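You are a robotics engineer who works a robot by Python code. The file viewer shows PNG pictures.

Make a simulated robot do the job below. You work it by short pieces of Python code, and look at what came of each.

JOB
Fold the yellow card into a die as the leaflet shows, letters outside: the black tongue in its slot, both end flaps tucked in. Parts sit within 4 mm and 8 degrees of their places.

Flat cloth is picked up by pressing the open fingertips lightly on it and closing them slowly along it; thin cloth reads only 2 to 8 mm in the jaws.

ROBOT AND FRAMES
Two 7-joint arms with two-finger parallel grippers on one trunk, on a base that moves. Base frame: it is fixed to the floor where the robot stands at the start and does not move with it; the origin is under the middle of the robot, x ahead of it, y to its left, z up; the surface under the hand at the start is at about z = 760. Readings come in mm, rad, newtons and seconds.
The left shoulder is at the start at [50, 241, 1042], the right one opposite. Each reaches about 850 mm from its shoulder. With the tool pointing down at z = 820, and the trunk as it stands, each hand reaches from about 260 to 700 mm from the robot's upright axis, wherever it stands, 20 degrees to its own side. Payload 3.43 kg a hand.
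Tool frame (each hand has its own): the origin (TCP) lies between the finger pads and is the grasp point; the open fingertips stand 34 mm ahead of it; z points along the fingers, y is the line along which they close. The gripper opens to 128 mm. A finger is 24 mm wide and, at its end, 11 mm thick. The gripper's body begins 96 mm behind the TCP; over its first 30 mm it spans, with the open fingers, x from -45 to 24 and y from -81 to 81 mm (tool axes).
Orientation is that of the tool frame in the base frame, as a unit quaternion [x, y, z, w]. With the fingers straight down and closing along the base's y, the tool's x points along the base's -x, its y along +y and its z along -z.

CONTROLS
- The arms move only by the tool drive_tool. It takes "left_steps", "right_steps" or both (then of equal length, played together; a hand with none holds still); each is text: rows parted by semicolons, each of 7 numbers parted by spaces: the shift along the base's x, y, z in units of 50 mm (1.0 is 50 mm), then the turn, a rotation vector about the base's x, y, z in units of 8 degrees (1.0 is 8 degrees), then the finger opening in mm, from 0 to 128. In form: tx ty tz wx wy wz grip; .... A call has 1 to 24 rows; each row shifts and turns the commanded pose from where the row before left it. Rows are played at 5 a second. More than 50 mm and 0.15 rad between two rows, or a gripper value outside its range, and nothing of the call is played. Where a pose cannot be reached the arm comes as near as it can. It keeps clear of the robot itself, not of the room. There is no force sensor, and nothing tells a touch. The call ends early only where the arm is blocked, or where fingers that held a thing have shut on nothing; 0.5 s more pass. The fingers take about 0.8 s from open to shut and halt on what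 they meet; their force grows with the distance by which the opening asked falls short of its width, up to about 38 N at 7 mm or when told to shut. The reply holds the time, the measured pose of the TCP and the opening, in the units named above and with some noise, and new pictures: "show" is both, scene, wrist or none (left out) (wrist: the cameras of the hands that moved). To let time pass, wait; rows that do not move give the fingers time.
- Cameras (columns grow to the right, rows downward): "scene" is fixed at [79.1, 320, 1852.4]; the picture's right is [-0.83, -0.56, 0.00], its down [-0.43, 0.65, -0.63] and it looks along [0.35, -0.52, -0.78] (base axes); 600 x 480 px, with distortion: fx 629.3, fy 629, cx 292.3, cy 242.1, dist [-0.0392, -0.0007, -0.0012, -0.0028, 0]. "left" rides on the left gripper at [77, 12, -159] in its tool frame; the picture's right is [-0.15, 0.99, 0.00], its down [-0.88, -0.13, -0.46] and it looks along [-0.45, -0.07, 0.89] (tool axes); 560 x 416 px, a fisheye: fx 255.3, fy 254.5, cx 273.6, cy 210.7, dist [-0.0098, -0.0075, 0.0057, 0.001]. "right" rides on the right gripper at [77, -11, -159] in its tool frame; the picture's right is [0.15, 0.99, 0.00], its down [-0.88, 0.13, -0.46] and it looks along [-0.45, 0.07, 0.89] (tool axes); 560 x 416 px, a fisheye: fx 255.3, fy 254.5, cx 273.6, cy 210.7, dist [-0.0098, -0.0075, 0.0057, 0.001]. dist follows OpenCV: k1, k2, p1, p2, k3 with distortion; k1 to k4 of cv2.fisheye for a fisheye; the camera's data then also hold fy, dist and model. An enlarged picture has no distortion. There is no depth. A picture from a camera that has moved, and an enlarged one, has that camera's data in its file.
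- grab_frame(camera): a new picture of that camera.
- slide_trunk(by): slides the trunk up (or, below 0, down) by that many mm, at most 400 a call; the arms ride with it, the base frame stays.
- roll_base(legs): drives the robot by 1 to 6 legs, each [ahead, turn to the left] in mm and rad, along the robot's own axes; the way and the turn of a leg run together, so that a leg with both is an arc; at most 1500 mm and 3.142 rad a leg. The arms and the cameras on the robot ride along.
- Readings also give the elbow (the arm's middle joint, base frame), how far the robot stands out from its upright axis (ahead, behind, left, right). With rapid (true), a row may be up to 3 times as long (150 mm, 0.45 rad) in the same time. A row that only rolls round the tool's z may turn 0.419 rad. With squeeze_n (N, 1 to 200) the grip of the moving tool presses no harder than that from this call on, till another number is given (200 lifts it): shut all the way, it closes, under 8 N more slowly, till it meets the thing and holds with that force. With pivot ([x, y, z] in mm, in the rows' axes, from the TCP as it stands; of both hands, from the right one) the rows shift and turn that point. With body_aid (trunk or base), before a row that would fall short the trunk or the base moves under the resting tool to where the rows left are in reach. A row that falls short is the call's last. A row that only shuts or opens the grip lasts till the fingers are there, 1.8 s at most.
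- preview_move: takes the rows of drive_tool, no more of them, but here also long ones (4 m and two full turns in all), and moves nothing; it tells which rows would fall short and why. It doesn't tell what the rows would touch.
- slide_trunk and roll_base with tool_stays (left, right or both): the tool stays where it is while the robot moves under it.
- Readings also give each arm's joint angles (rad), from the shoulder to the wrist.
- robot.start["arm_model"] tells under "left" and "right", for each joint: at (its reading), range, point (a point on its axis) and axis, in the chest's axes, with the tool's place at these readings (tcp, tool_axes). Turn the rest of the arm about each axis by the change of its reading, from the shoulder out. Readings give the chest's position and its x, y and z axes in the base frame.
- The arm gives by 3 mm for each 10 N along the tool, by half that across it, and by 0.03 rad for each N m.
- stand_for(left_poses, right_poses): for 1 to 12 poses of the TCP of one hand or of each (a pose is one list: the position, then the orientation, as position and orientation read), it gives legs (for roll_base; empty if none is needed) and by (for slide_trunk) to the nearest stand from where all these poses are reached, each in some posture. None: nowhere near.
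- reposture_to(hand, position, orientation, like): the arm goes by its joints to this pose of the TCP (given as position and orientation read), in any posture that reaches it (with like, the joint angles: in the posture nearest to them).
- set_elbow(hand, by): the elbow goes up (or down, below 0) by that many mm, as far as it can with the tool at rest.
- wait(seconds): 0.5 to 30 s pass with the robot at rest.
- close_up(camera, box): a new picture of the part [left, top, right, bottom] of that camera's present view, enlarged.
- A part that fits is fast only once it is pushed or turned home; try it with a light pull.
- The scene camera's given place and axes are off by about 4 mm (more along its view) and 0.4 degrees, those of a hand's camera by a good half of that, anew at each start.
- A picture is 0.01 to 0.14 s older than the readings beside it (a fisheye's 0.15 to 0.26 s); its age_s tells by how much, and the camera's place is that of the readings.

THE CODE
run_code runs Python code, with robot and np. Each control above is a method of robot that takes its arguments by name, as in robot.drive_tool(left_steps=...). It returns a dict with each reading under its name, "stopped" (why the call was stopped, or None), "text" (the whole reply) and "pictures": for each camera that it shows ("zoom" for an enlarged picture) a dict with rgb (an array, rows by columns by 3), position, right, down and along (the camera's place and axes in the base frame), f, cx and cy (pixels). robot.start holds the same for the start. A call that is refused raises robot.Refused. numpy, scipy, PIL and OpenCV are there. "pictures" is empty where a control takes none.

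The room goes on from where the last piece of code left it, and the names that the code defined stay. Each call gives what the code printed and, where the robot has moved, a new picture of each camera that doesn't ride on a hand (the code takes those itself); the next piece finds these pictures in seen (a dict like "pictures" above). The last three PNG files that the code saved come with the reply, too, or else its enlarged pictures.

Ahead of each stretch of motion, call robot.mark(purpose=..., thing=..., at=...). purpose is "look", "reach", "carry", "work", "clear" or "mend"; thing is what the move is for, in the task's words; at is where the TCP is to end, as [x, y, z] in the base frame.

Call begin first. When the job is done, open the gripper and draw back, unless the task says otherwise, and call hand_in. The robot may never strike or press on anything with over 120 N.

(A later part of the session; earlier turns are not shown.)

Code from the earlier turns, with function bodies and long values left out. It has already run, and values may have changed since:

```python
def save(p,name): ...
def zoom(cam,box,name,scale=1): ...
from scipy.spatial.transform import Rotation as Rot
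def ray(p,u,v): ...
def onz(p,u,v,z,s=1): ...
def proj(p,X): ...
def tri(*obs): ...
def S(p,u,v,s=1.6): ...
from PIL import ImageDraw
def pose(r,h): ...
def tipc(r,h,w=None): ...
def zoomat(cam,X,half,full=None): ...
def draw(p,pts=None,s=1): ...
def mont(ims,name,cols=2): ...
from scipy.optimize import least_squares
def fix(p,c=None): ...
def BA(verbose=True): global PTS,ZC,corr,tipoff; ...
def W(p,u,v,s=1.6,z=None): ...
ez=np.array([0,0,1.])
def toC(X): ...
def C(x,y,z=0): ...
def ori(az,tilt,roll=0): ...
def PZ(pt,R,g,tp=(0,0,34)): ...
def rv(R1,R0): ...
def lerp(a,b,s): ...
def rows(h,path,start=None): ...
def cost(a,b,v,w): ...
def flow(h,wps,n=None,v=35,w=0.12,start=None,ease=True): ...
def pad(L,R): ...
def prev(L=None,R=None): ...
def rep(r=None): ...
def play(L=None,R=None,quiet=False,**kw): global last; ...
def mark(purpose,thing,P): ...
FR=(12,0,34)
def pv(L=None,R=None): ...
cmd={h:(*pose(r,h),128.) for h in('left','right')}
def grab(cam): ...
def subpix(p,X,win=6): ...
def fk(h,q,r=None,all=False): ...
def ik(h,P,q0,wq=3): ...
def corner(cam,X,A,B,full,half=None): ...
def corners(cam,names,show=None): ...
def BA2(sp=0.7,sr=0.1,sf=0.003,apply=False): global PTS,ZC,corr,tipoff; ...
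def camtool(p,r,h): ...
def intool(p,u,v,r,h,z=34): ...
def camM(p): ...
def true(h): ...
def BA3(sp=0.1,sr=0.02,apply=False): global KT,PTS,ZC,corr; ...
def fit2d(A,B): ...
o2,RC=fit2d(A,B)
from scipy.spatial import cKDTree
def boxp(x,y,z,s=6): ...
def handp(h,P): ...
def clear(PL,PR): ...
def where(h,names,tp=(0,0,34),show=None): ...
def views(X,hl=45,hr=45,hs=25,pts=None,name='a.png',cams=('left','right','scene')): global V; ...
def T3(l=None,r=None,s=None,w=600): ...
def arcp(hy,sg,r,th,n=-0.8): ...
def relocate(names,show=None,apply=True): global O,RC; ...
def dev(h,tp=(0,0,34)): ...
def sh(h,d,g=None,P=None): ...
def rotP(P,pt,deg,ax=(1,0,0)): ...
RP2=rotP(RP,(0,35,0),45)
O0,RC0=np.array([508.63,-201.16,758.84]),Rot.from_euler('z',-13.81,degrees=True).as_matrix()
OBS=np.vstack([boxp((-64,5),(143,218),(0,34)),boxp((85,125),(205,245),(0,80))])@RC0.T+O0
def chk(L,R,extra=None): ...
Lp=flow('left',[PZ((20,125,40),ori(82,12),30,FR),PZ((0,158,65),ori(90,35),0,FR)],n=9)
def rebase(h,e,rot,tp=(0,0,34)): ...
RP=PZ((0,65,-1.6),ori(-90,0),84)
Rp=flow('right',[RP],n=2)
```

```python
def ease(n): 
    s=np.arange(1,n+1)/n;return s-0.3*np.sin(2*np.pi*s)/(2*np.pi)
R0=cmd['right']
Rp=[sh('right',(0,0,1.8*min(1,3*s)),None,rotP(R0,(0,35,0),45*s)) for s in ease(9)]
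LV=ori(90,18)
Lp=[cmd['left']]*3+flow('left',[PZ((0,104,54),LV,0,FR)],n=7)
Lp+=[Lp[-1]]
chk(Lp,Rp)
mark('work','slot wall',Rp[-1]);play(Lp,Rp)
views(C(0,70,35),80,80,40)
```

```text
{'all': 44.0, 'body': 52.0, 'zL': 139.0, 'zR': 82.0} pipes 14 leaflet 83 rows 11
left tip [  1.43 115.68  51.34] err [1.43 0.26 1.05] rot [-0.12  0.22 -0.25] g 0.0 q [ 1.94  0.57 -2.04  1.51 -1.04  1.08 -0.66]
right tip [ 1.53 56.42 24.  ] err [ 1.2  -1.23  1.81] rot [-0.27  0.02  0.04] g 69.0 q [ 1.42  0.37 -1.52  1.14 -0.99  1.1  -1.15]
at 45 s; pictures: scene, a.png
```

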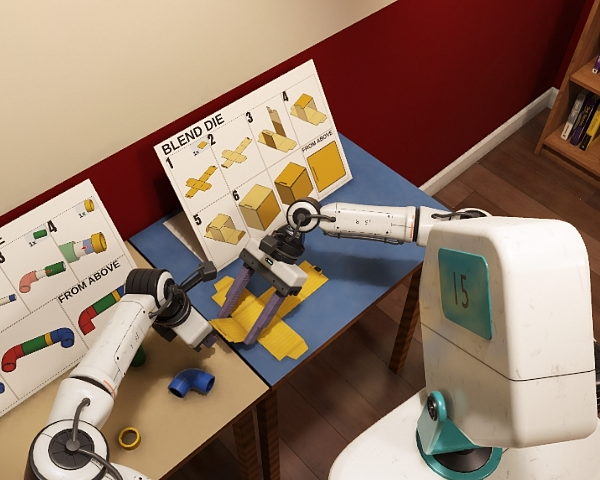

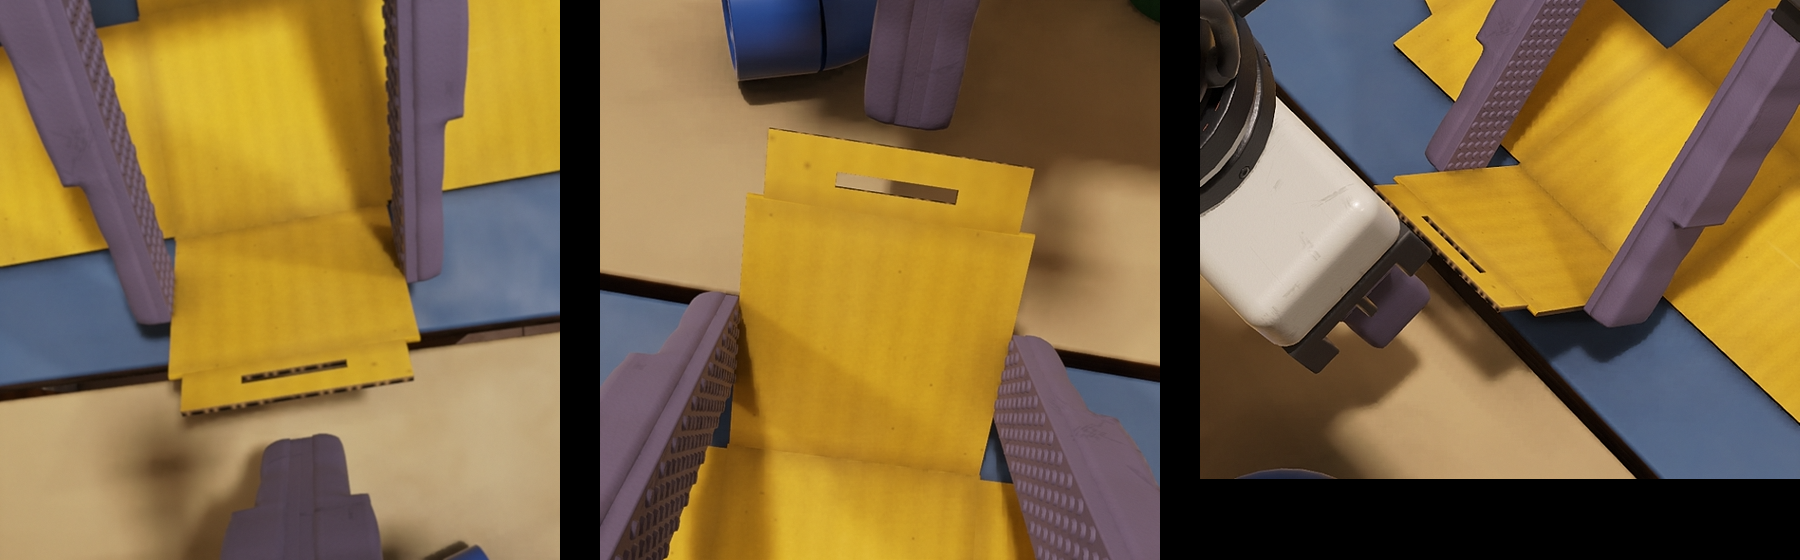

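```python
TH=0.85;ZM=2-TH
ANG=dict(S=45.,SF=0.,K=0.,L=0.,T=0.,N=0.,NF=0.,F=0.,FF=0.,dx=0.,dy=0.,dz=0.,yaw=0.)
PAR={'S':(None,35),'SF':('S',68),'K':(None,35),'L':('K',70),'T':('L',63.6),'N':(None,35),'NF':('N',68),'F':(None,35),'FF':('F',68)}
DIRS={'S':((0,1,0),(1,0,0)),'K':((0,-1,0),(1,0,0)),'N':((-1,0,0),(0,1,0)),'F':((1,0,0),(0,1,0))}
POLY={'S':[[(-35,0),(-35,67.5),(35,67.5),(35,0)]],'SF':[[(-31,0),(-31,15.5),(31,15.5),(31,0)],[(-14.4,4.8),(-14.4,8.2),(14.4,8.2),(14.4,4.8)]],
'K':[[(-35,0),(-35,70),(35,70),(35,0)]],'L':[[(-35,0),(-35,70.3),(-14.5,70.3),(-14.5,63.6),(14.5,63.6),(14.5,70.3),(35,70.3),(35,0)]],
'T':[[(-13.1,0),(-13.1,6.5),(-7.9,13.7),(7.9,13.7),(13.1,6.5),(13.1,0)]]}
for k in'NF': POLY[k]=[[(-33.5,0),(-33.5,67.7),(33.5,67.7),(33.5,0)]];POLY[k+'F']=[[(-32.5,0),(-25.8,19.8),(9,19.8),(15.8,0)]]
def frame(n,A):
    par,l=PAR[n]
    if par is None: d,w=map(np.array,DIRS[n]);return d*l+[0,0,ZM],A[n],d,w
    o,a,d,w=frame(par,A);t=np.radians(a);return o+l*(d*np.cos(t)+ez*np.sin(t)),a+A[n],d,w
def mp(n,u,v,s=0,A=None):
    A=A or ANG;o,a,d,w=frame(n,A);t=np.radians(a);X=o+u*w+v*(d*np.cos(t)+ez*np.sin(t))+s*TH*(ez*np.cos(t)-d*np.sin(t))
    y=np.radians(A['yaw']);return np.array([X[0]*np.cos(y)-X[1]*np.sin(y)+A['dx'],X[0]*np.sin(y)+X[1]*np.cos(y)+A['dy'],X[2]+A['dz']])
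def over(names,name='b.png',A=None,s=0):
    ims=[]
    for c,p in V.items():
        im=draw(p);d=ImageDraw.Draw(im)
        for n in names:
            for pl_ in POLY[n]:
                uv=proj(p,[C(*mp(n,u,v,s,A)) for u,v in pl_+pl_[:1]]);d.line([tuple(x) for x in uv],fill=(255,0,0))
        ims.append(im)
    mont(ims,name,len(ims))
def fitA(obs,free,pri=None,apply=True,sc=1.5,w=600):
    cams=list(V);ob=[]
    for (u,v),key in obs:
        k=int(u//w);ob.append((k,ray(V[cams[k]],u-k*w,v),key))
    pri=pri or {}
    def f(x):
        A=dict(ANG);A.update(zip(free,x));sft=x[len(free):].reshape(-1,3)
        out=[np.cross(d,C(*mp(*key,A=A))-o-sft[k])/.3 for k,(o,d),key in ob]
        out+=[sft[k]/(0.3 if c=='scene' else sc) for k,c in enumerate(cams)]+[[(A[n]-ANG[n])/pri.get(n,100) for n in free]]
        return np.concatenate(out)
    s=least_squares(f,np.concatenate([[ANG[n] for n in free],np.zeros(3*len(cams))]));sd=np.sqrt(np.diag(np.linalg.inv(s.jac.T@s.jac)))
    print({n:'%.1f+-%.1f'%(v,e) for n,v,e in zip(free,s.x,sd)},'res',np.linalg.norm(s.fun[:3*len(ob)].reshape(-1,3),axis=1)*.3)
    global SFT;SFT=dict(zip(cams,s.x[len(free):].reshape(-1,3)));print({c:v@RC for c,v in SFT.items()})
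    if apply: ANG.update(zip(free,map(float,s.x)))
fitA([((168,377),('S',35,67.5,1)),((420,338),('S',-35,67.5,1)),((181,412),('SF',31,15.5,1)),((414,375),('SF',-31,15.5,1)),((176,238),('S',35,0,1)),
((768,128),('SF',-31,15.5,1)),((1034,169),('SF',31,15.5,1)),((746,195),('S',-35,67.5,1)),((1035,237),('S',35,67.5,1)),
((1396,176),('S',35,67.5,1)),((1537,312),('S',-35,67.5,1)),((1501,307),('SF',-31,15.5,1)),((1394,46),('F',33.5,67.7,1))],['S','SF','dx','dy','dz'])
over(['S','SF'])
```

```text
{'S': '44.8+-0.3', 'SF': '3.7+-1.0', 'dx': '-0.7+-0.6', 'dy': '1.8+-0.5', 'dz': '2.7+-1.0'} res [0.31 0.19 0.42 0.25 0.64 0.18 0.06 0.1  0.34 0.13 0.49 0.06 0.74]
{'left': array([ 0.41,  2.33, -1.66]), 'right': array([-0.32,  0.36, -0.57]), 'scene': array([-0.  , -0.11,  0.09])}
at 45 s; pictures: b.png
```

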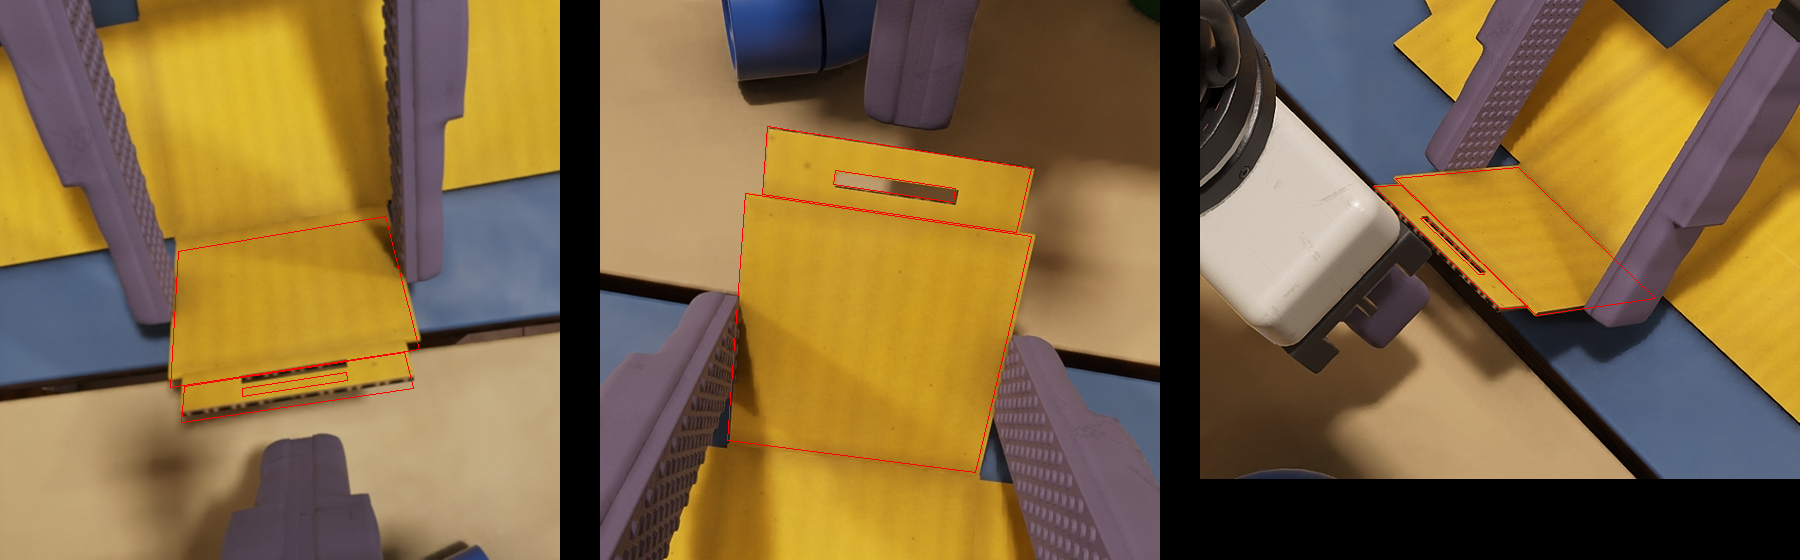

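```python
def err(h,tp):
    t,R=true(h);tp=np.array(tp,float);X=t+R@tp+SFT.get(h,0);e=(X-cmd[h][0]-cmd[h][1]@tp)@RC;print(h,'pt',toC(X),'minus cmd',e);return e
def over(names,name='b.png',A=None,s=0):
    ims=[]
    for c,p in V.items():
        im=draw(p);d=ImageDraw.Draw(im)
        for n in names:
            for pl_ in POLY[n]:
                uv=proj(p,[C(*mp(n,u,v,s,A))-SFT.get(c,0) for u,v in pl_+pl_[:1]]);d.line([tuple(x) for x in uv],fill=(255,0,0))
        ims.append(im)
    mont(ims,name,len(ims))
e=err('left',FR)
def at(n,a,u,v,s=-1,**k): return mp(n,u,v,s,{**ANG,n:a,**k})
eL=np.array([0.5,1.0,0.5])
Lp=[PZ((0,99,56),LV,0,FR),PZ((0,95,58),LV,0,FR)]+[PZ(at('SF',a,0,11.5)-eL,LV,0,FR) for a in(20,35,50,65,80,92,101,105)];Lp+=[Lp[-1]]
chk(Lp,None)
mark('work','slot flap',Lp[-1]);play(Lp)
views(C(0,78,48),55,55,25)
```

```text
left pt [ -0.07 105.99  55.27] minus cmd [-0.07  1.99  1.27]
{'all': 25.0, 'body': 63.0, 'zL': 162.0, 'zR': 82.0} pipes 31 leaflet 83 rows 11
left tip [-0.12 85.33 56.61] err [ 1.05 -0.6   2.56] rot [0.07 0.12 0.02] g 0.0 q [ 1.93  0.49 -2.02  1.47 -1.03  1.08 -0.62]
right tip [ 0.6  56.37 22.25] err [ 0.27 -1.28  0.06] rot [-0.63 -0.02  0.04] g 69.0 q [ 1.42  0.37 -1.53  1.14 -1.    1.1  -1.15]
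at 48 s; pictures: scene, a.png
```

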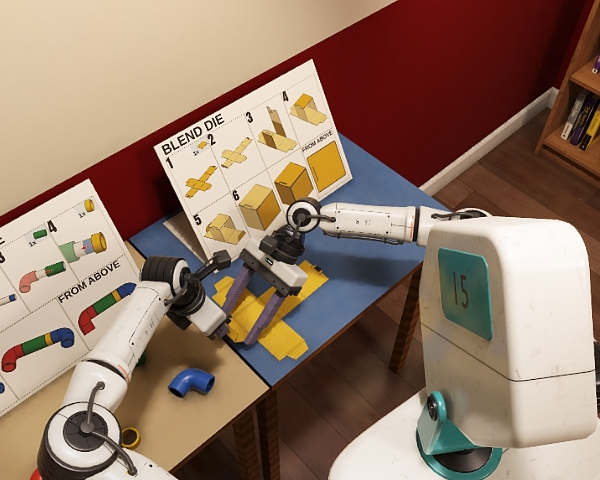

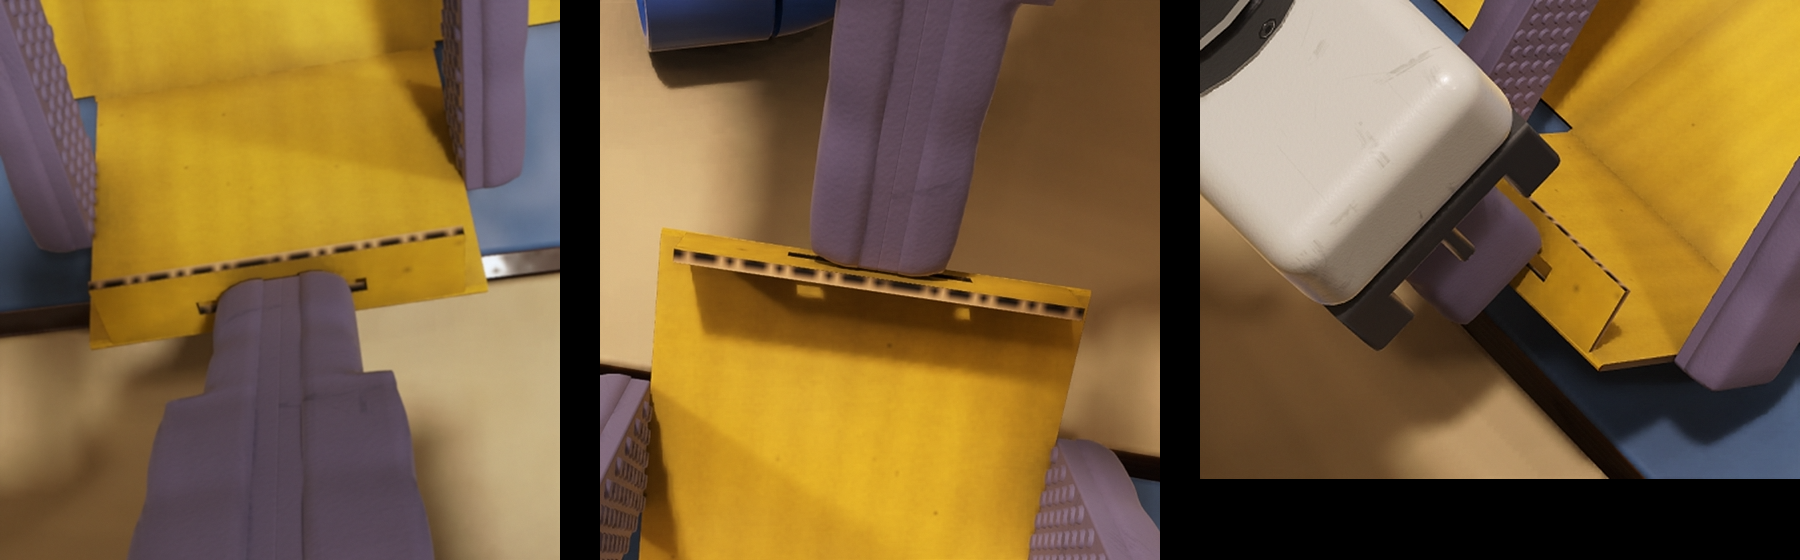

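```python
fitA([((89,290),('SF',31,15.5,-1)),((464,234),('SF',-31,15.5,-1)),((91,349),('S',35,68.5,-1)),((487,292),('S',-35,68.5,-1)),((97,100),('S',35,0.5,1)),
((674,249),('SF',-31,15.5,-1)),((1085,310),('SF',31,15.5,-1)),((663,228),('S',-35,68.5,-1)),((1091,292),('S',35,68.5,-1)),
((1626,292),('SF',-31,15.5,-1)),((1600,371),('S',-35,68.5,-1)),((1570,132),('S',35,0.5,1))],['S','SF','dx','dy','dz'])
err('left',FR)
Lp=[sh('left',(0,2,3)),sh('left',(0,6,7)),sh('left',(0,9,9))];Lp+=[Lp[-1]]
mark('clear','slot flap',Lp[-1]);play(Lp)
views(C(0,78,48),55,55,25)
```

```text
{'S': '45.7+-0.3', 'SF': '86.8+-0.9', 'dx': '-0.5+-0.6', 'dy': '0.4+-0.5', 'dz': '0.9+-1.0'} res [0.5  0.34 0.26 0.28 0.42 0.2  0.1  0.1  0.22 0.52 0.17 0.6 ]
{'left': array([-0.54,  0.79,  0.6 ]), 'right': array([ 0.27, -0.07, -0.82]), 'scene': array([ 0.01, -0.03,  0.01])}
left pt [-1.34 76.   59.43] minus cmd [-0.17  1.48  1.67]
left tip [-0.4  94.5  64.64] err [ 0.77 -0.44  1.59] rot [-0.09  0.08 -0.13] g 0.0 q [ 1.95  0.52 -2.02  1.48 -1.03  1.1  -0.62]
right tip [ 0.41 57.81 23.9 ] err [0.08 0.16 1.71] rot [-0.27  0.02  0.04] g 69.0 q [ 1.42  0.37 -1.52  1.14 -0.99  1.1  -1.15]
at 49 s; pictures: scene, a.png
```

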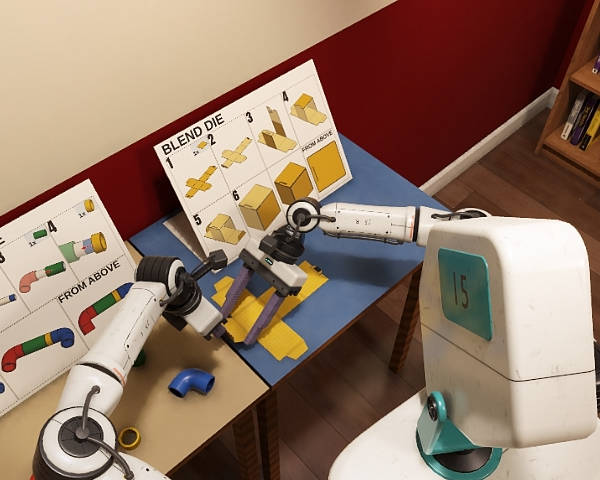

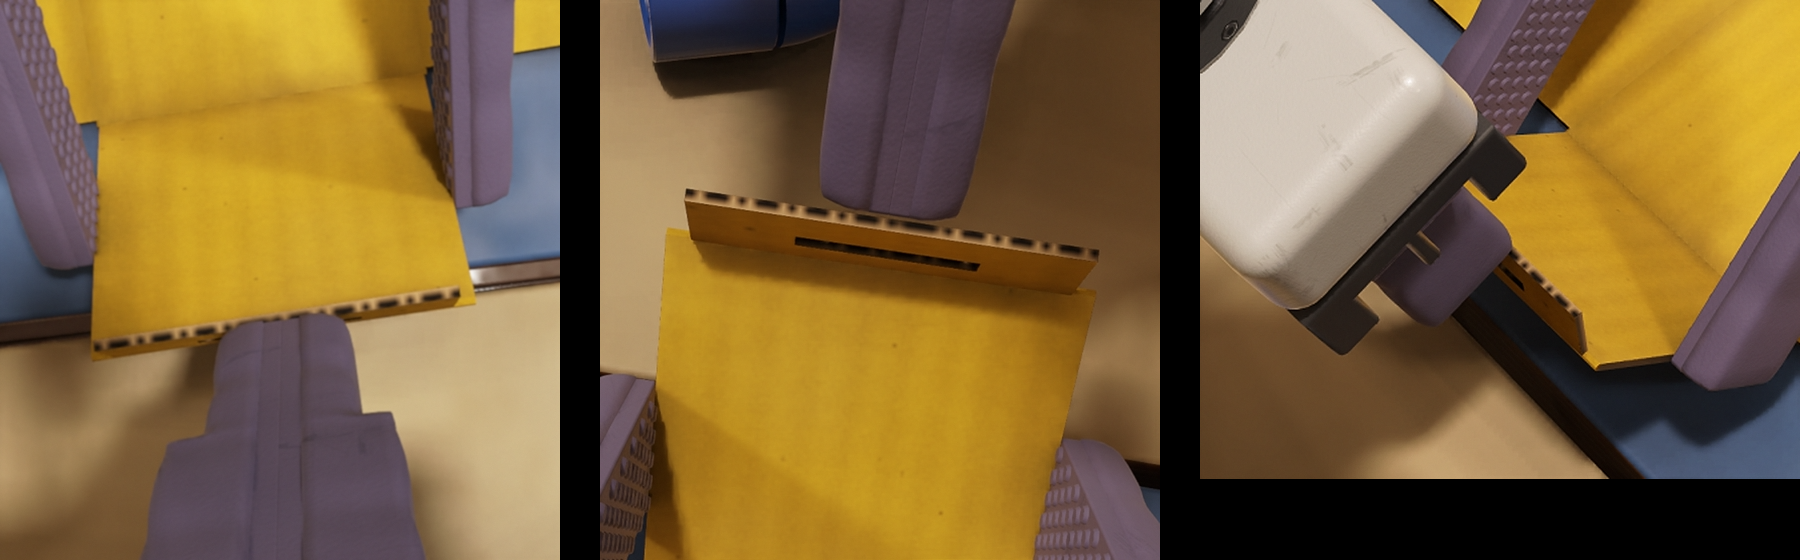

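```python
fitA([((93,350),('SF',31,15.5,-1)),((460,296),('SF',-31,15.5,-1)),((92,360),('S',35,68.5,-1)),((476,304),('S',-35,68.5,-1)),((99,124),('S',35,0.5,1)),
((686,188),('SF',-31,15.5,-1)),((1099,250),('SF',31,15.5,-1)),((667,228),('S',-35,68.5,-1)),((1096,292),('S',35,68.5,-1)),
((1579,318),('SF',-31,15.5,-1)),((1595,371),('S',-35,68.5,-1)),((1566,131),('S',35,0.5,1))],['S','SF','dx','dy','dz'])
err('left',FR);print(mp('SF',0,15.5,-1),mp('SF',0,0,0))
over(['S','SF'])
```

```text
{'S': '45.2+-0.3', 'SF': '51.7+-0.9', 'dx': '-0.4+-0.6', 'dy': '1.7+-0.5', 'dz': '2.4+-1.0'} res [0.2  0.04 0.07 0.19 0.11 0.58 0.35 0.36 0.53 0.87 0.68 0.33]
{'left': array([-1.62,  1.06, -1.18]), 'right': array([-0.22,  2.38, -0.67]), 'scene': array([ 0.07, -0.14,  0.07])}
left pt [-1.68 83.18 67.46] minus cmd [-0.5  -0.34  0.71]
[-0.42 83.58 67.34] [-0.42 84.6  51.85]
at 49 s; pictures: b.png
```

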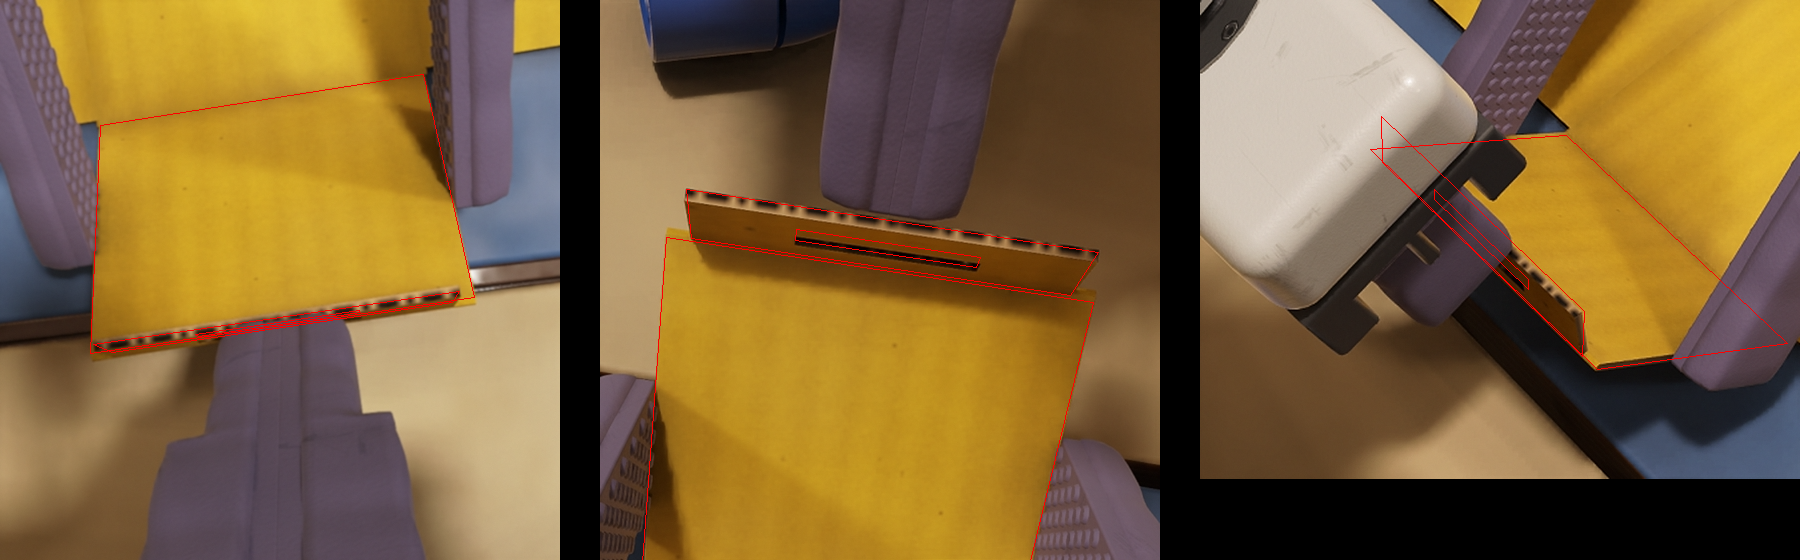

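```python
def push(n,a,u,r,d):
    p=at(n,a,u,r);q=at(n,a,u,r,1);return p+(q-p)/(2*TH)*d
Lp=[PZ((0,85,63.5),ori(90,16),0,FR)]+[PZ(push('SF',a,0,12,d),ori(90,t),0,FR) for a,d,t in[(55,0.5,14),(70,1.5,12),(85,2.5,10),(100,3.2,9),(112,3.5,8),(121,3.5,8),(124,3.5,8)]];Lp+=[Lp[-1]]
chk(Lp,None)
mark('work','slot flap',Lp[-1]);play(Lp)
views(C(0,78,48),55,55,25);V1=V;A1=dict(ANG);tl=true('left')
```

```text
{'all': 19.0, 'body': 24.0, 'zL': 172.0, 'zR': 82.0} pipes 47 leaflet 83 rows 9
left tip [ 1.44 81.91 53.4 ] err [ 1.86 -2.3   3.59] rot [-0.19  0.24 -0.27] g 0.0 q [ 1.95  0.34 -2.05  1.36 -1.05  1.2  -0.56]
right tip [-0.14 58.83 22.62] err [-0.46  1.18  0.43] rot [-0.48 -0.    0.05] g 69.0 q [ 1.42  0.36 -1.53  1.14 -1.    1.1  -1.15]
at 51 s; pictures: scene, a.png
```

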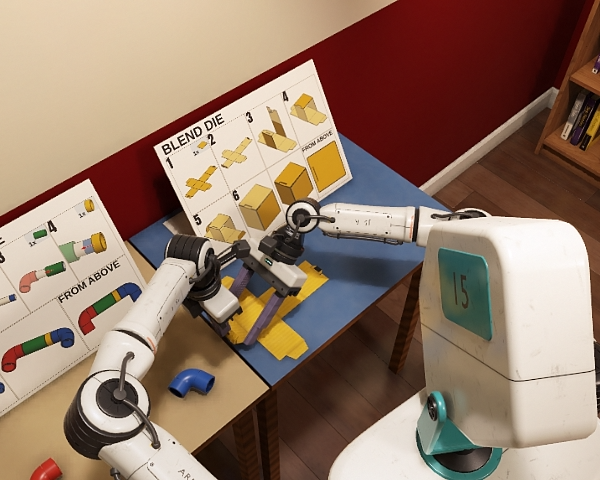

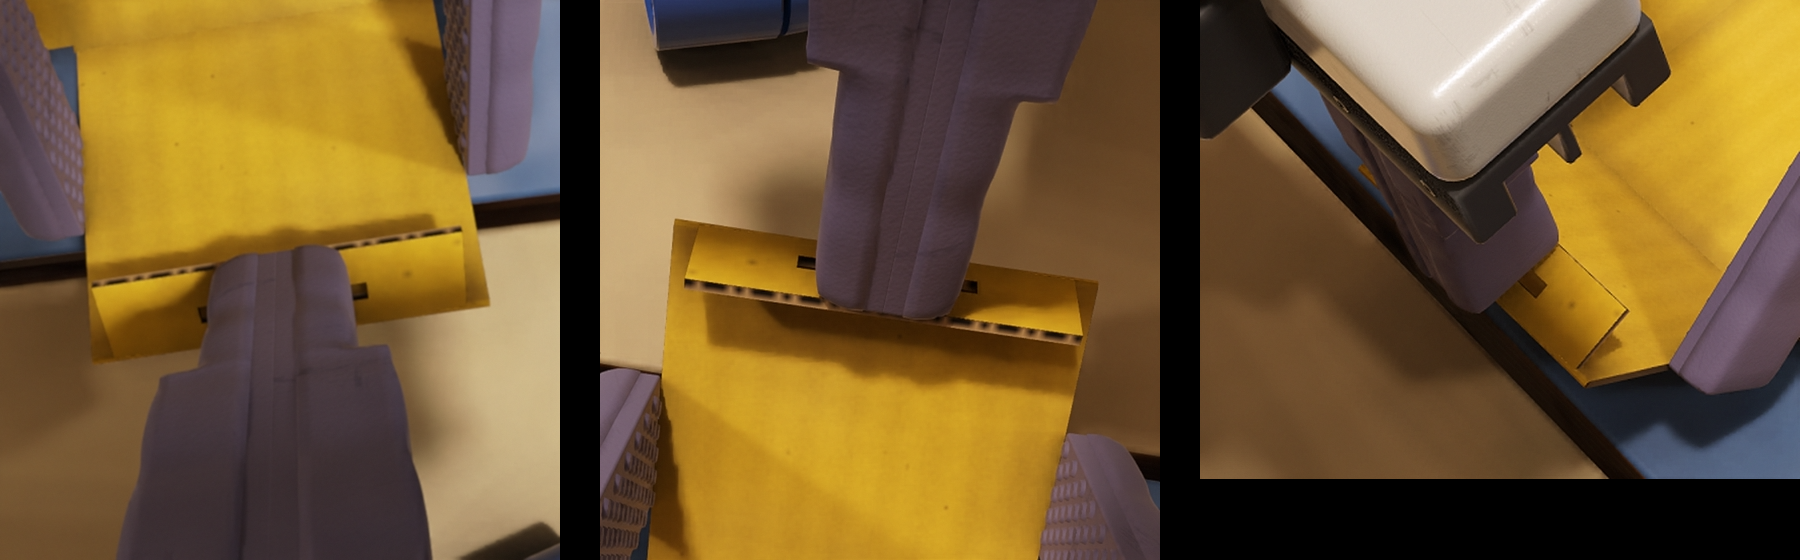

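```python
fitA([((93,288),('SF',31,15.5,-1)),((462,231),('SF',-31,15.5,-1)),((91,363),('S',35,68.5,-1)),((490,305),('S',-35,68.5,-1)),((77,49),('S',35,0.5,1)),
((685,279),('SF',-31,15.5,-1)),((1082,335),('SF',31,15.5,-1)),((675,219),('S',-35,68.5,-1)),((1098,283),('S',35,68.5,-1)),
((1626,311),('SF',-31,15.5,-1)),((1585,387),('S',-35,68.5,-1))],['S','SF','dx','dy','dz'])
err('left',FR)
Lp=flow('left',[PZ((0,76,62),ori(90,10),0,FR),PZ((0,88,72),ori(90,15),0,FR)],n=4);Lp+=[Lp[-1]]
mark('clear','slot flap',Lp[-1]);play(Lp)
views(C(0,78,48),55,55,25)
```

```text
{'S': '41.0+-0.5', 'SF': '114.9+-1.2', 'dx': '-0.1+-0.6', 'dy': '0.2+-0.6', 'dz': '2.2+-1.1'} res [0.28 0.14 0.39 0.12 0.18 0.2  0.21 0.12 0.1  0.14 0.08]
{'left': array([ 0.18,  1.85, -0.15]), 'right': array([-0.79, -0.09, -0.74]), 'scene': array([ 0.02, -0.07,  0.04])}
left pt [-0.52 71.34 55.04] minus cmd [-0.1  -0.98  3.56]
left tip [ 1.37 99.43 69.91] err [ 1.37 -0.16  1.02] rot [ 0.02  0.24 -0.19] g 0.0 q [ 1.97  0.48 -2.04  1.45 -1.02  1.15 -0.62]
right tip [ 0.75 57.73 24.03] err [0.43 0.08 1.84] rot [-0.19  0.04  0.22] g 69.0 q [ 1.42  0.37 -1.52  1.14 -0.99  1.1  -1.15]
at 52 s; pictures: scene, a.png
```

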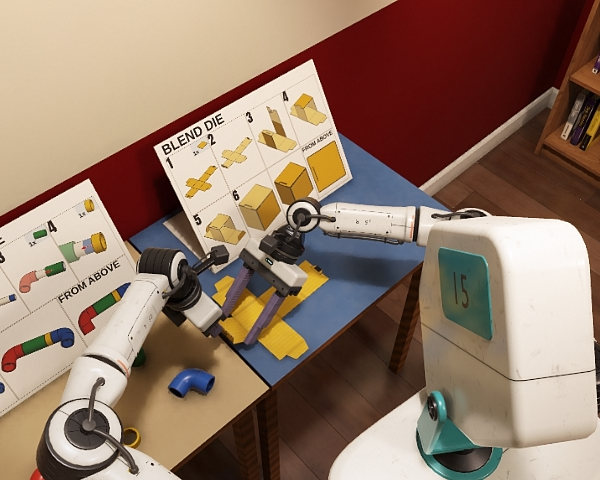

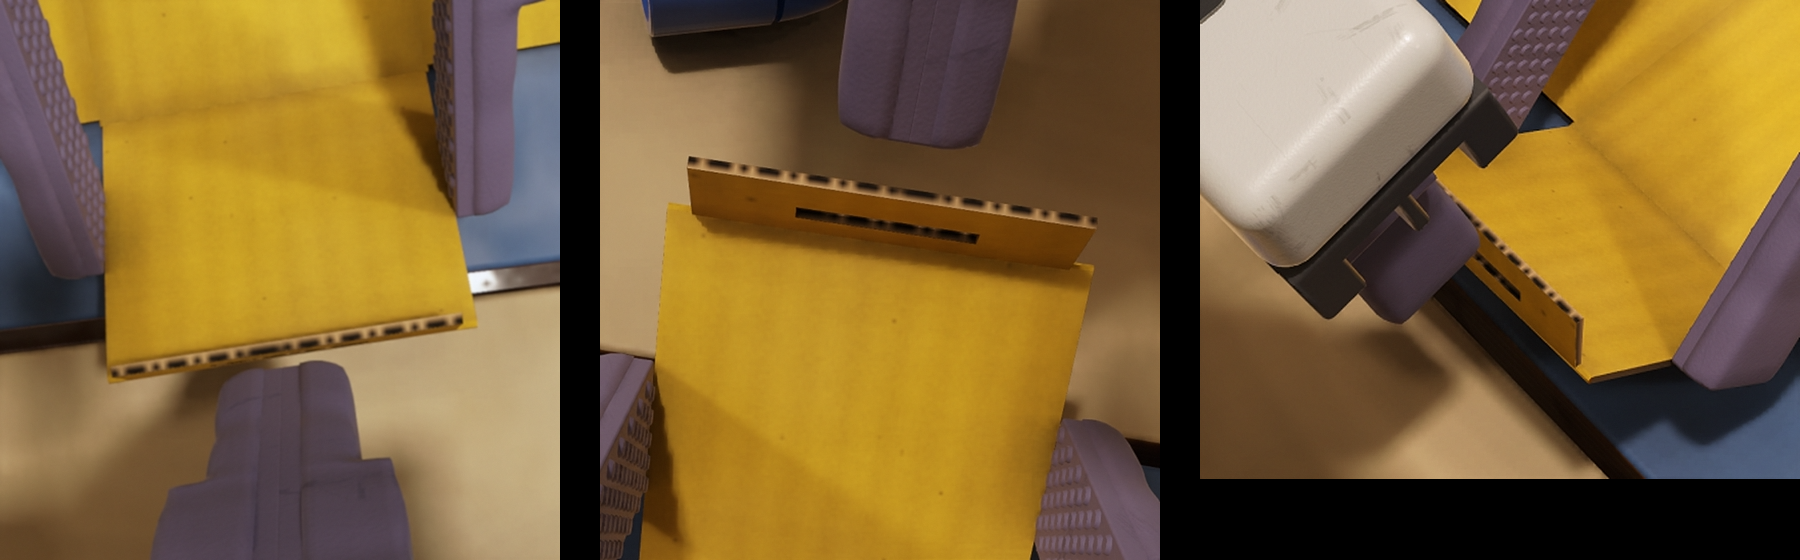

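```python
fitA([((111,379),('SF',31,15.5,-1)),((464,323),('SF',-31,15.5,-1)),((108,383),('S',35,68.5,-1)),((477,327),('S',-35,68.5,-1)),((103,124),('S',35,0.5,1)),
((688,156),('SF',-31,15.5,-1)),((1097,217),('SF',31,15.5,-1)),((667,203),('S',-35,68.5,-1)),((1094,266),('S',35,68.5,-1)),
((1577,321),('SF',-31,15.5,-1)),((1588,382),('S',-35,68.5,-1)),((1569,126),('S',35,0.5,1))],['S','SF','dx','dy','dz'])
err('left',FR);print(mp('SF',0,15.5,-1),mp('SF',0,0,0))
views(C(-35,60,25),25,35,15)
```

```text
{'S': '41.8+-0.3', 'SF': '54.4+-0.9', 'dx': '-1.4+-0.6', 'dy': '1.2+-0.5', 'dz': '6.0+-1.0'} res [0.58 0.16 0.2  0.23 0.75 0.21 0.13 0.13 0.21 0.5  0.18 0.56]
{'left': array([-1.22, -0.1 , -0.89]), 'right': array([-0.74,  0.09, -0.3 ]), 'scene': array([0.08, 0.  , 0.05])}
left pt [-0.51 88.44 73.47] minus cmd [-0.51  0.44  1.47]
[-1.44 86.03 67.94] [-1.44 86.88 52.44]
at 52 s; pictures: a.png
```

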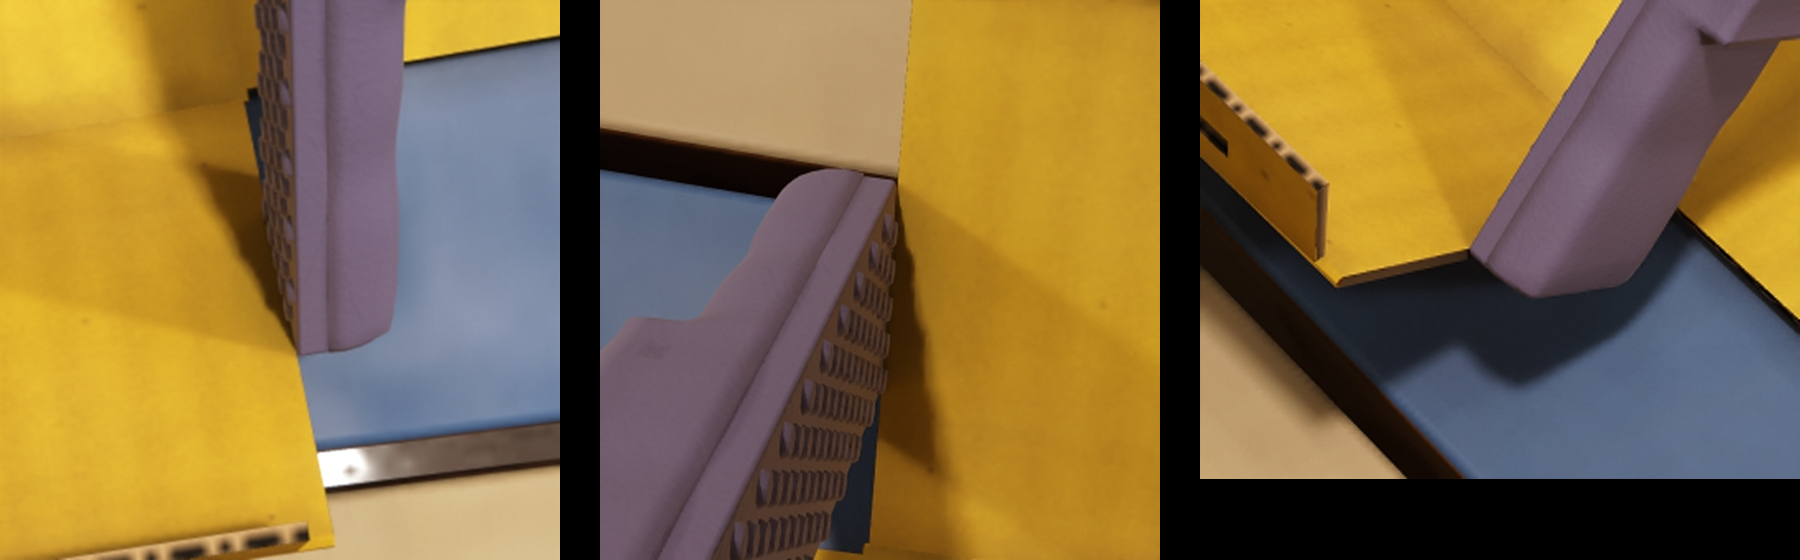

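```python
def wf(n,par_len,s,nn,u=0): return mp(n,u,par_len+s,nn/TH)
LI=ori(90,90-ANG['S'],-90)
Lp=flow('left',[PZ(wf('S',68,38,14),lerp(cmd['left'],(cmd['left'][0],LI,11),.35)[1],11),PZ(wf('S',68,30,4),lerp(cmd['left'],(cmd['left'][0],LI,11),.8)[1],11),PZ(wf('S',68,15,1),LI,11)],w=0.125)
Lp=[(p,R,11.) for p,R,g in Lp];Lp+=[Lp[-1]]
chk(Lp+[PZ(wf('S',68,-17,4),LI,11)],None);t=pv(Lp);print(t);assert 'every' in t
mark('reach','slot flap',Lp[-1]);play(Lp)
views(C(0,78,48),55,55,25)
```

```text
{'all': 13.0, 'body': 75.0, 'zL': 69.0, 'zR': 82.0} pipes 35 leaflet 83 rows 16
every row is in reach
left tip [-0.3  96.88 64.67] err [ 1.14 -0.51  1.48] rot [ 0.02 -0.25  0.2 ] g 11.1 q [ 1.85  0.82 -2.1   1.6  -0.56  0.73  0.38]
right tip [ 0.8  57.56 23.66] err [ 0.47 -0.09  1.47] rot [-0.38  0.05  0.15] g 69.0 q [ 1.42  0.37 -1.52  1.14 -0.99  1.1  -1.15]
at 55 s; pictures: scene, a.png
```

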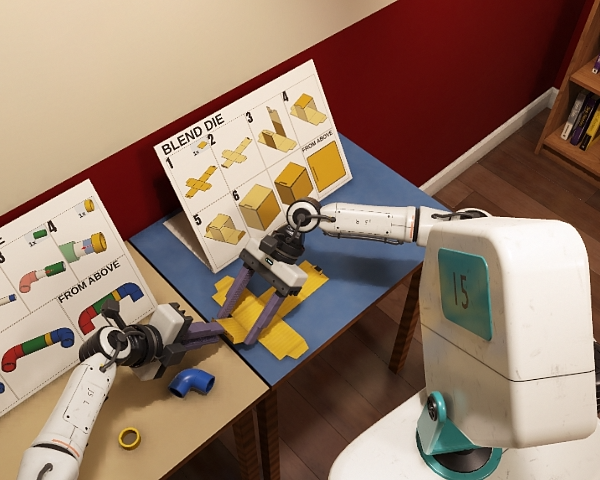

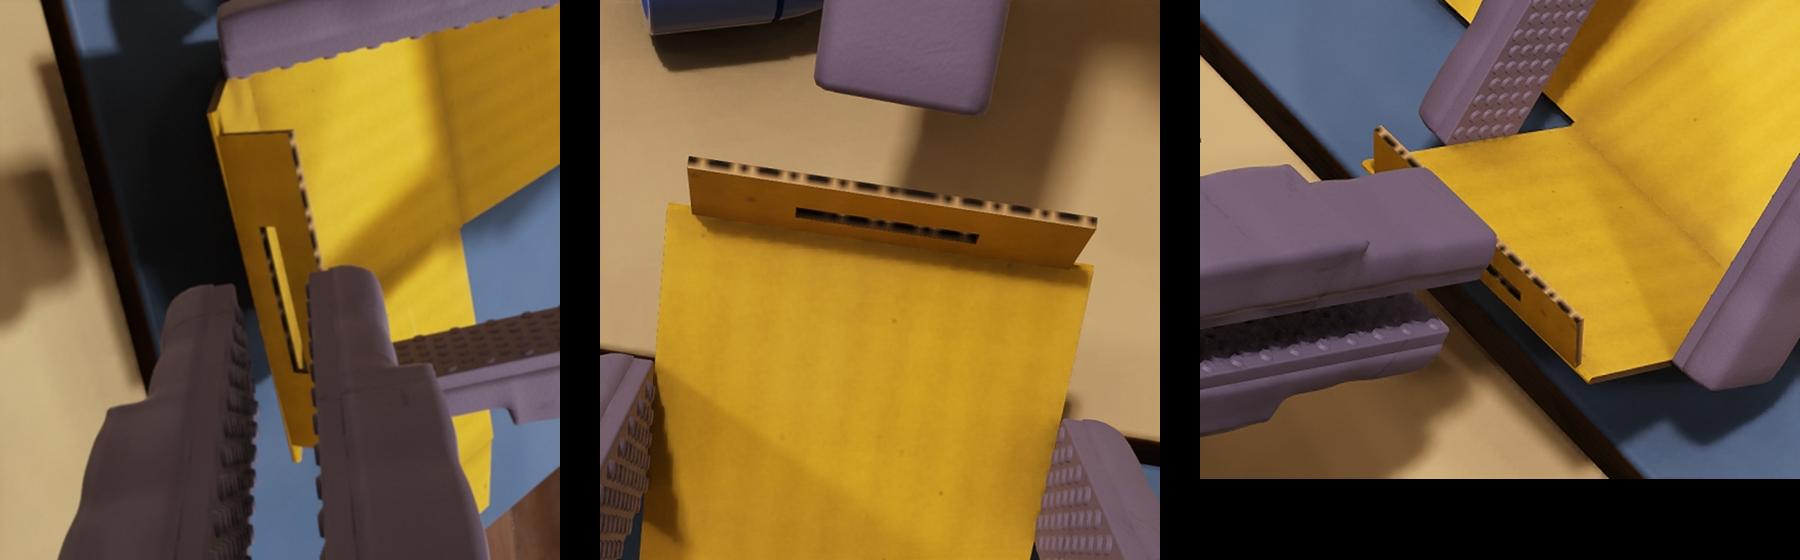

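```python
fitA([((289,132),('SF',-31,15.5,-1)),((207,116),('S',-35,68.5,-1)),((294,462),('S',35,68.5,-1)),((461,228),('S',35,0.5,1)),
((688,156),('SF',-31,15.5,-1)),((1097,217),('SF',31,15.5,-1)),((667,203),('S',-35,68.5,-1)),((1094,266),('S',35,68.5,-1)),
((1577,321),('SF',-31,15.5,-1)),((1588,382),('S',-35,68.5,-1)),((1374,128),('SF',31,15.5,-1))],['S','SF','dx','dy','dz','yaw'])
e=err('left',(0,0,34))*0.7
Lp=[PZ(wf('S',68,s,n)-e,LI,11) for s,n in[(11,1),(8,1.8),(5,3),(2,3.7),(-1,3.8),(-4,3.8),(-7,3.8),(-10,3.8),(-13,3.8),(-16,3.8)]];Lp+=[Lp[-1]]
mark('work','slot flap',Lp[-1]);play(Lp)
views(C(0,78,48),55,55,25)
```

```text
{'S': '41.3+-0.3', 'SF': '9.8+-1.1', 'dx': '-72.0+-0.6', 'dy': '28.1+-0.6', 'dz': '89.2+-1.0', 'yaw': '-24.3+-0.2'} res [26.83 32.22 25.53 31.47 14.82  6.54  9.96 15.13 13.59  3.52 11.92]
{'left': array([-123.01, -157.82,  -98.09]), 'right': array([-30.82,  37.51,  61.21]), 'scene': array([6.15, 4.81, 1.47])}
left pt [-123.49  -61.31  -33.44] minus cmd [-122.04 -158.7   -96.63]
Traceback (most recent call last):
  File "code52", line 6, in <module>
    mark('work','slot flap',Lp[-1]);play(Lp)
                                    ~~~~^^^^
  File "code9", line 52, in play
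    last=r=robot.drive_tool(**k)
           ~~~~~~~~~~~~~~~~^^^^^
Refused: row 1 steps farther than a row can; nothing moved
at 55 s; pictures: scene
```

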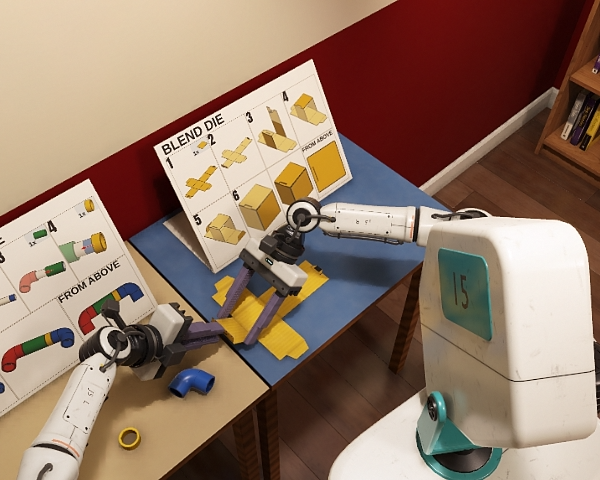

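```python
_fitA=fitA
def fitA(obs,free,**k):
    A=dict(ANG);_fitA(obs,free,**k)
    if max(np.linalg.norm(v) for v in SFT.values())>6: ANG.update(A);raise RuntimeError('bad fit')
ANG.update(S=41.8,SF=54.4,dx=-1.4,dy=1.2,dz=6.,yaw=0.)
fitA([((289,132),('SF',31,15.5,-1)),((207,116),('S',35,68.5,-1)),((294,462),('S',-35,68.5,-1)),((461,228),('K',35,0.5,1)),
((688,156),('SF',-31,15.5,-1)),((1097,217),('SF',31,15.5,-1)),((667,203),('S',-35,68.5,-1)),((1094,266),('S',35,68.5,-1)),
((1577,321),('SF',-31,15.5,-1)),((1588,382),('S',-35,68.5,-1)),((1374,128),('SF',31,15.5,-1))][:3]+[((688,156),('SF',-31,15.5,-1)),((1097,217),('SF',31,15.5,-1)),((667,203),('S',-35,68.5,-1)),((1094,266),('S',35,68.5,-1)),
((1577,321),('SF',-31,15.5,-1)),((1588,382),('S',-35,68.5,-1)),((1374,128),('SF',31,15.5,-1)),((1569,126),('S',35,0.5,1))],['S','SF','dx','dy','dz','yaw'])
e=err('left',(0,0,34));over(['S','SF'])
```

```text
{'S': '41.8+-0.4', 'SF': '54.3+-1.1', 'dx': '1.5+-0.6', 'dy': '0.1+-0.5', 'dz': '2.8+-1.0', 'yaw': '1.2+-0.2'} res [1.01 1.82 2.61 0.36 0.42 0.59 0.46 0.35 0.76 0.66 0.59]
{'left': array([-1.29,  1.61,  2.02]), 'right': array([ 0.33, -1.1 , -2.85]), 'scene': array([ 0.04, -0.02,  0.03])}
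left pt [-1.76 98.11 66.67] minus cmd [-0.32  0.72  3.48]
at 55 s; pictures: b.png
```

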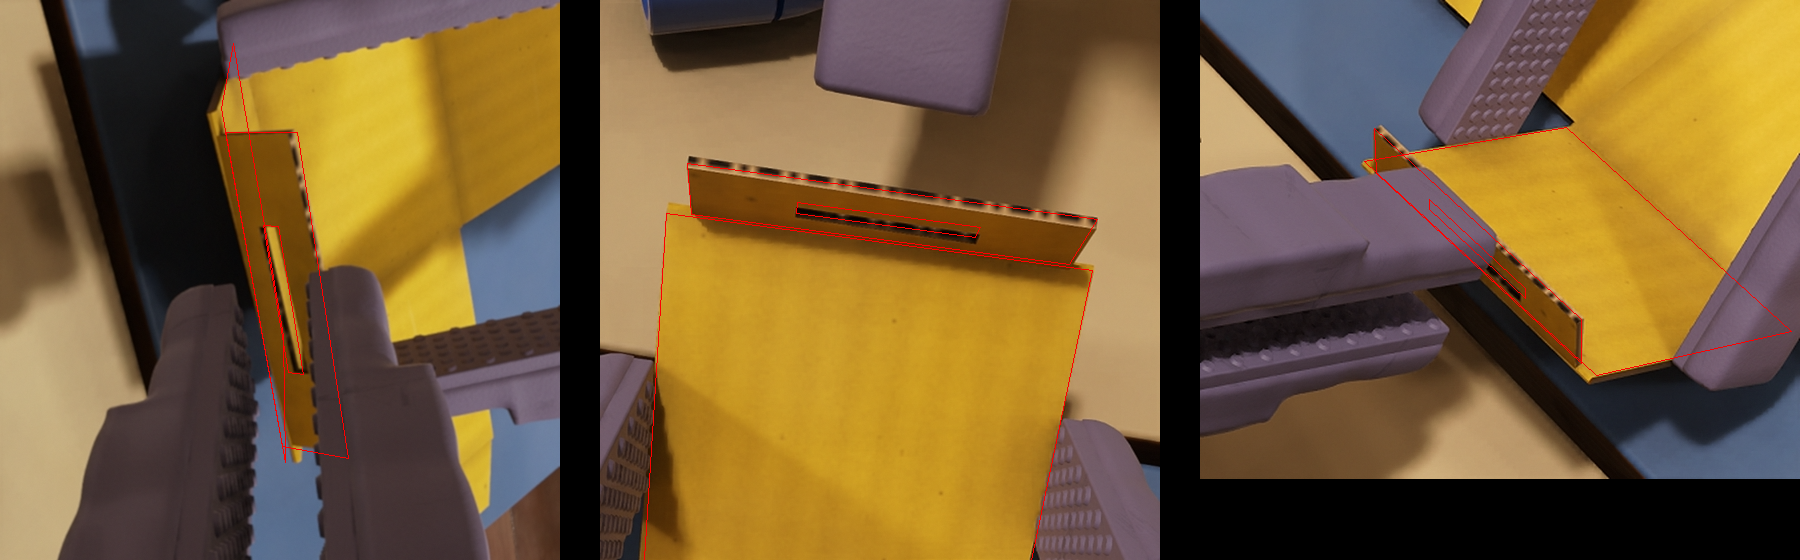

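```python
ANG.update(roll=0.,pitch=0.)
def mp(n,u,v,s=0,A=None):
    A=A or ANG
    if n=='B': X=np.array([u,v,ZM+s*TH])
    else:
        o,a,d,w=frame(n,A);t=np.radians(a);X=o+u*w+v*(d*np.cos(t)+ez*np.sin(t))+s*TH*(ez*np.cos(t)-d*np.sin(t))
    return Rot.from_euler('xyz',[A['pitch'],A['roll'],A['yaw']],degrees=True).apply(X)+[A['dx'],A['dy'],A['dz']]
fitA([((289,132),('SF',31,15.5,-1)),((207,116),('S',35,68.5,-1)),((294,462),('S',-35,68.5,-1)),((688,156),('SF',-31,15.5,-1)),((1097,217),('SF',31,15.5,-1)),((667,203),('S',-35,68.5,-1)),((1094,266),('S',35,68.5,-1)),
((1577,321),('SF',-31,15.5,-1)),((1588,382),('S',-35,68.5,-1)),((1374,128),('SF',31,15.5,-1)),((1569,126),('S',35,0.5,1))],['S','SF','dx','dy','dz','yaw','roll'])
e=err('left',(0,0,34));over(['S','SF'])
```

```text
{'S': '40.2+-0.4', 'SF': '58.1+-1.2', 'dx': '0.7+-0.6', 'dy': '-0.5+-0.5', 'dz': '4.2+-1.0', 'yaw': '1.8+-0.2', 'roll': '1.9+-0.2'} res [0.5  0.97 1.47 0.42 0.35 0.09 0.63 0.72 0.75 1.37 0.33]
{'left': array([-1.  ,  3.04,  2.55]), 'right': array([ 0.24, -0.57, -3.27]), 'scene': array([ 0.03, -0.1 ,  0.03])}
left pt [-1.47 99.54 67.2 ] minus cmd [-0.03  2.15  4.01]
at 55 s; pictures: b.png
```

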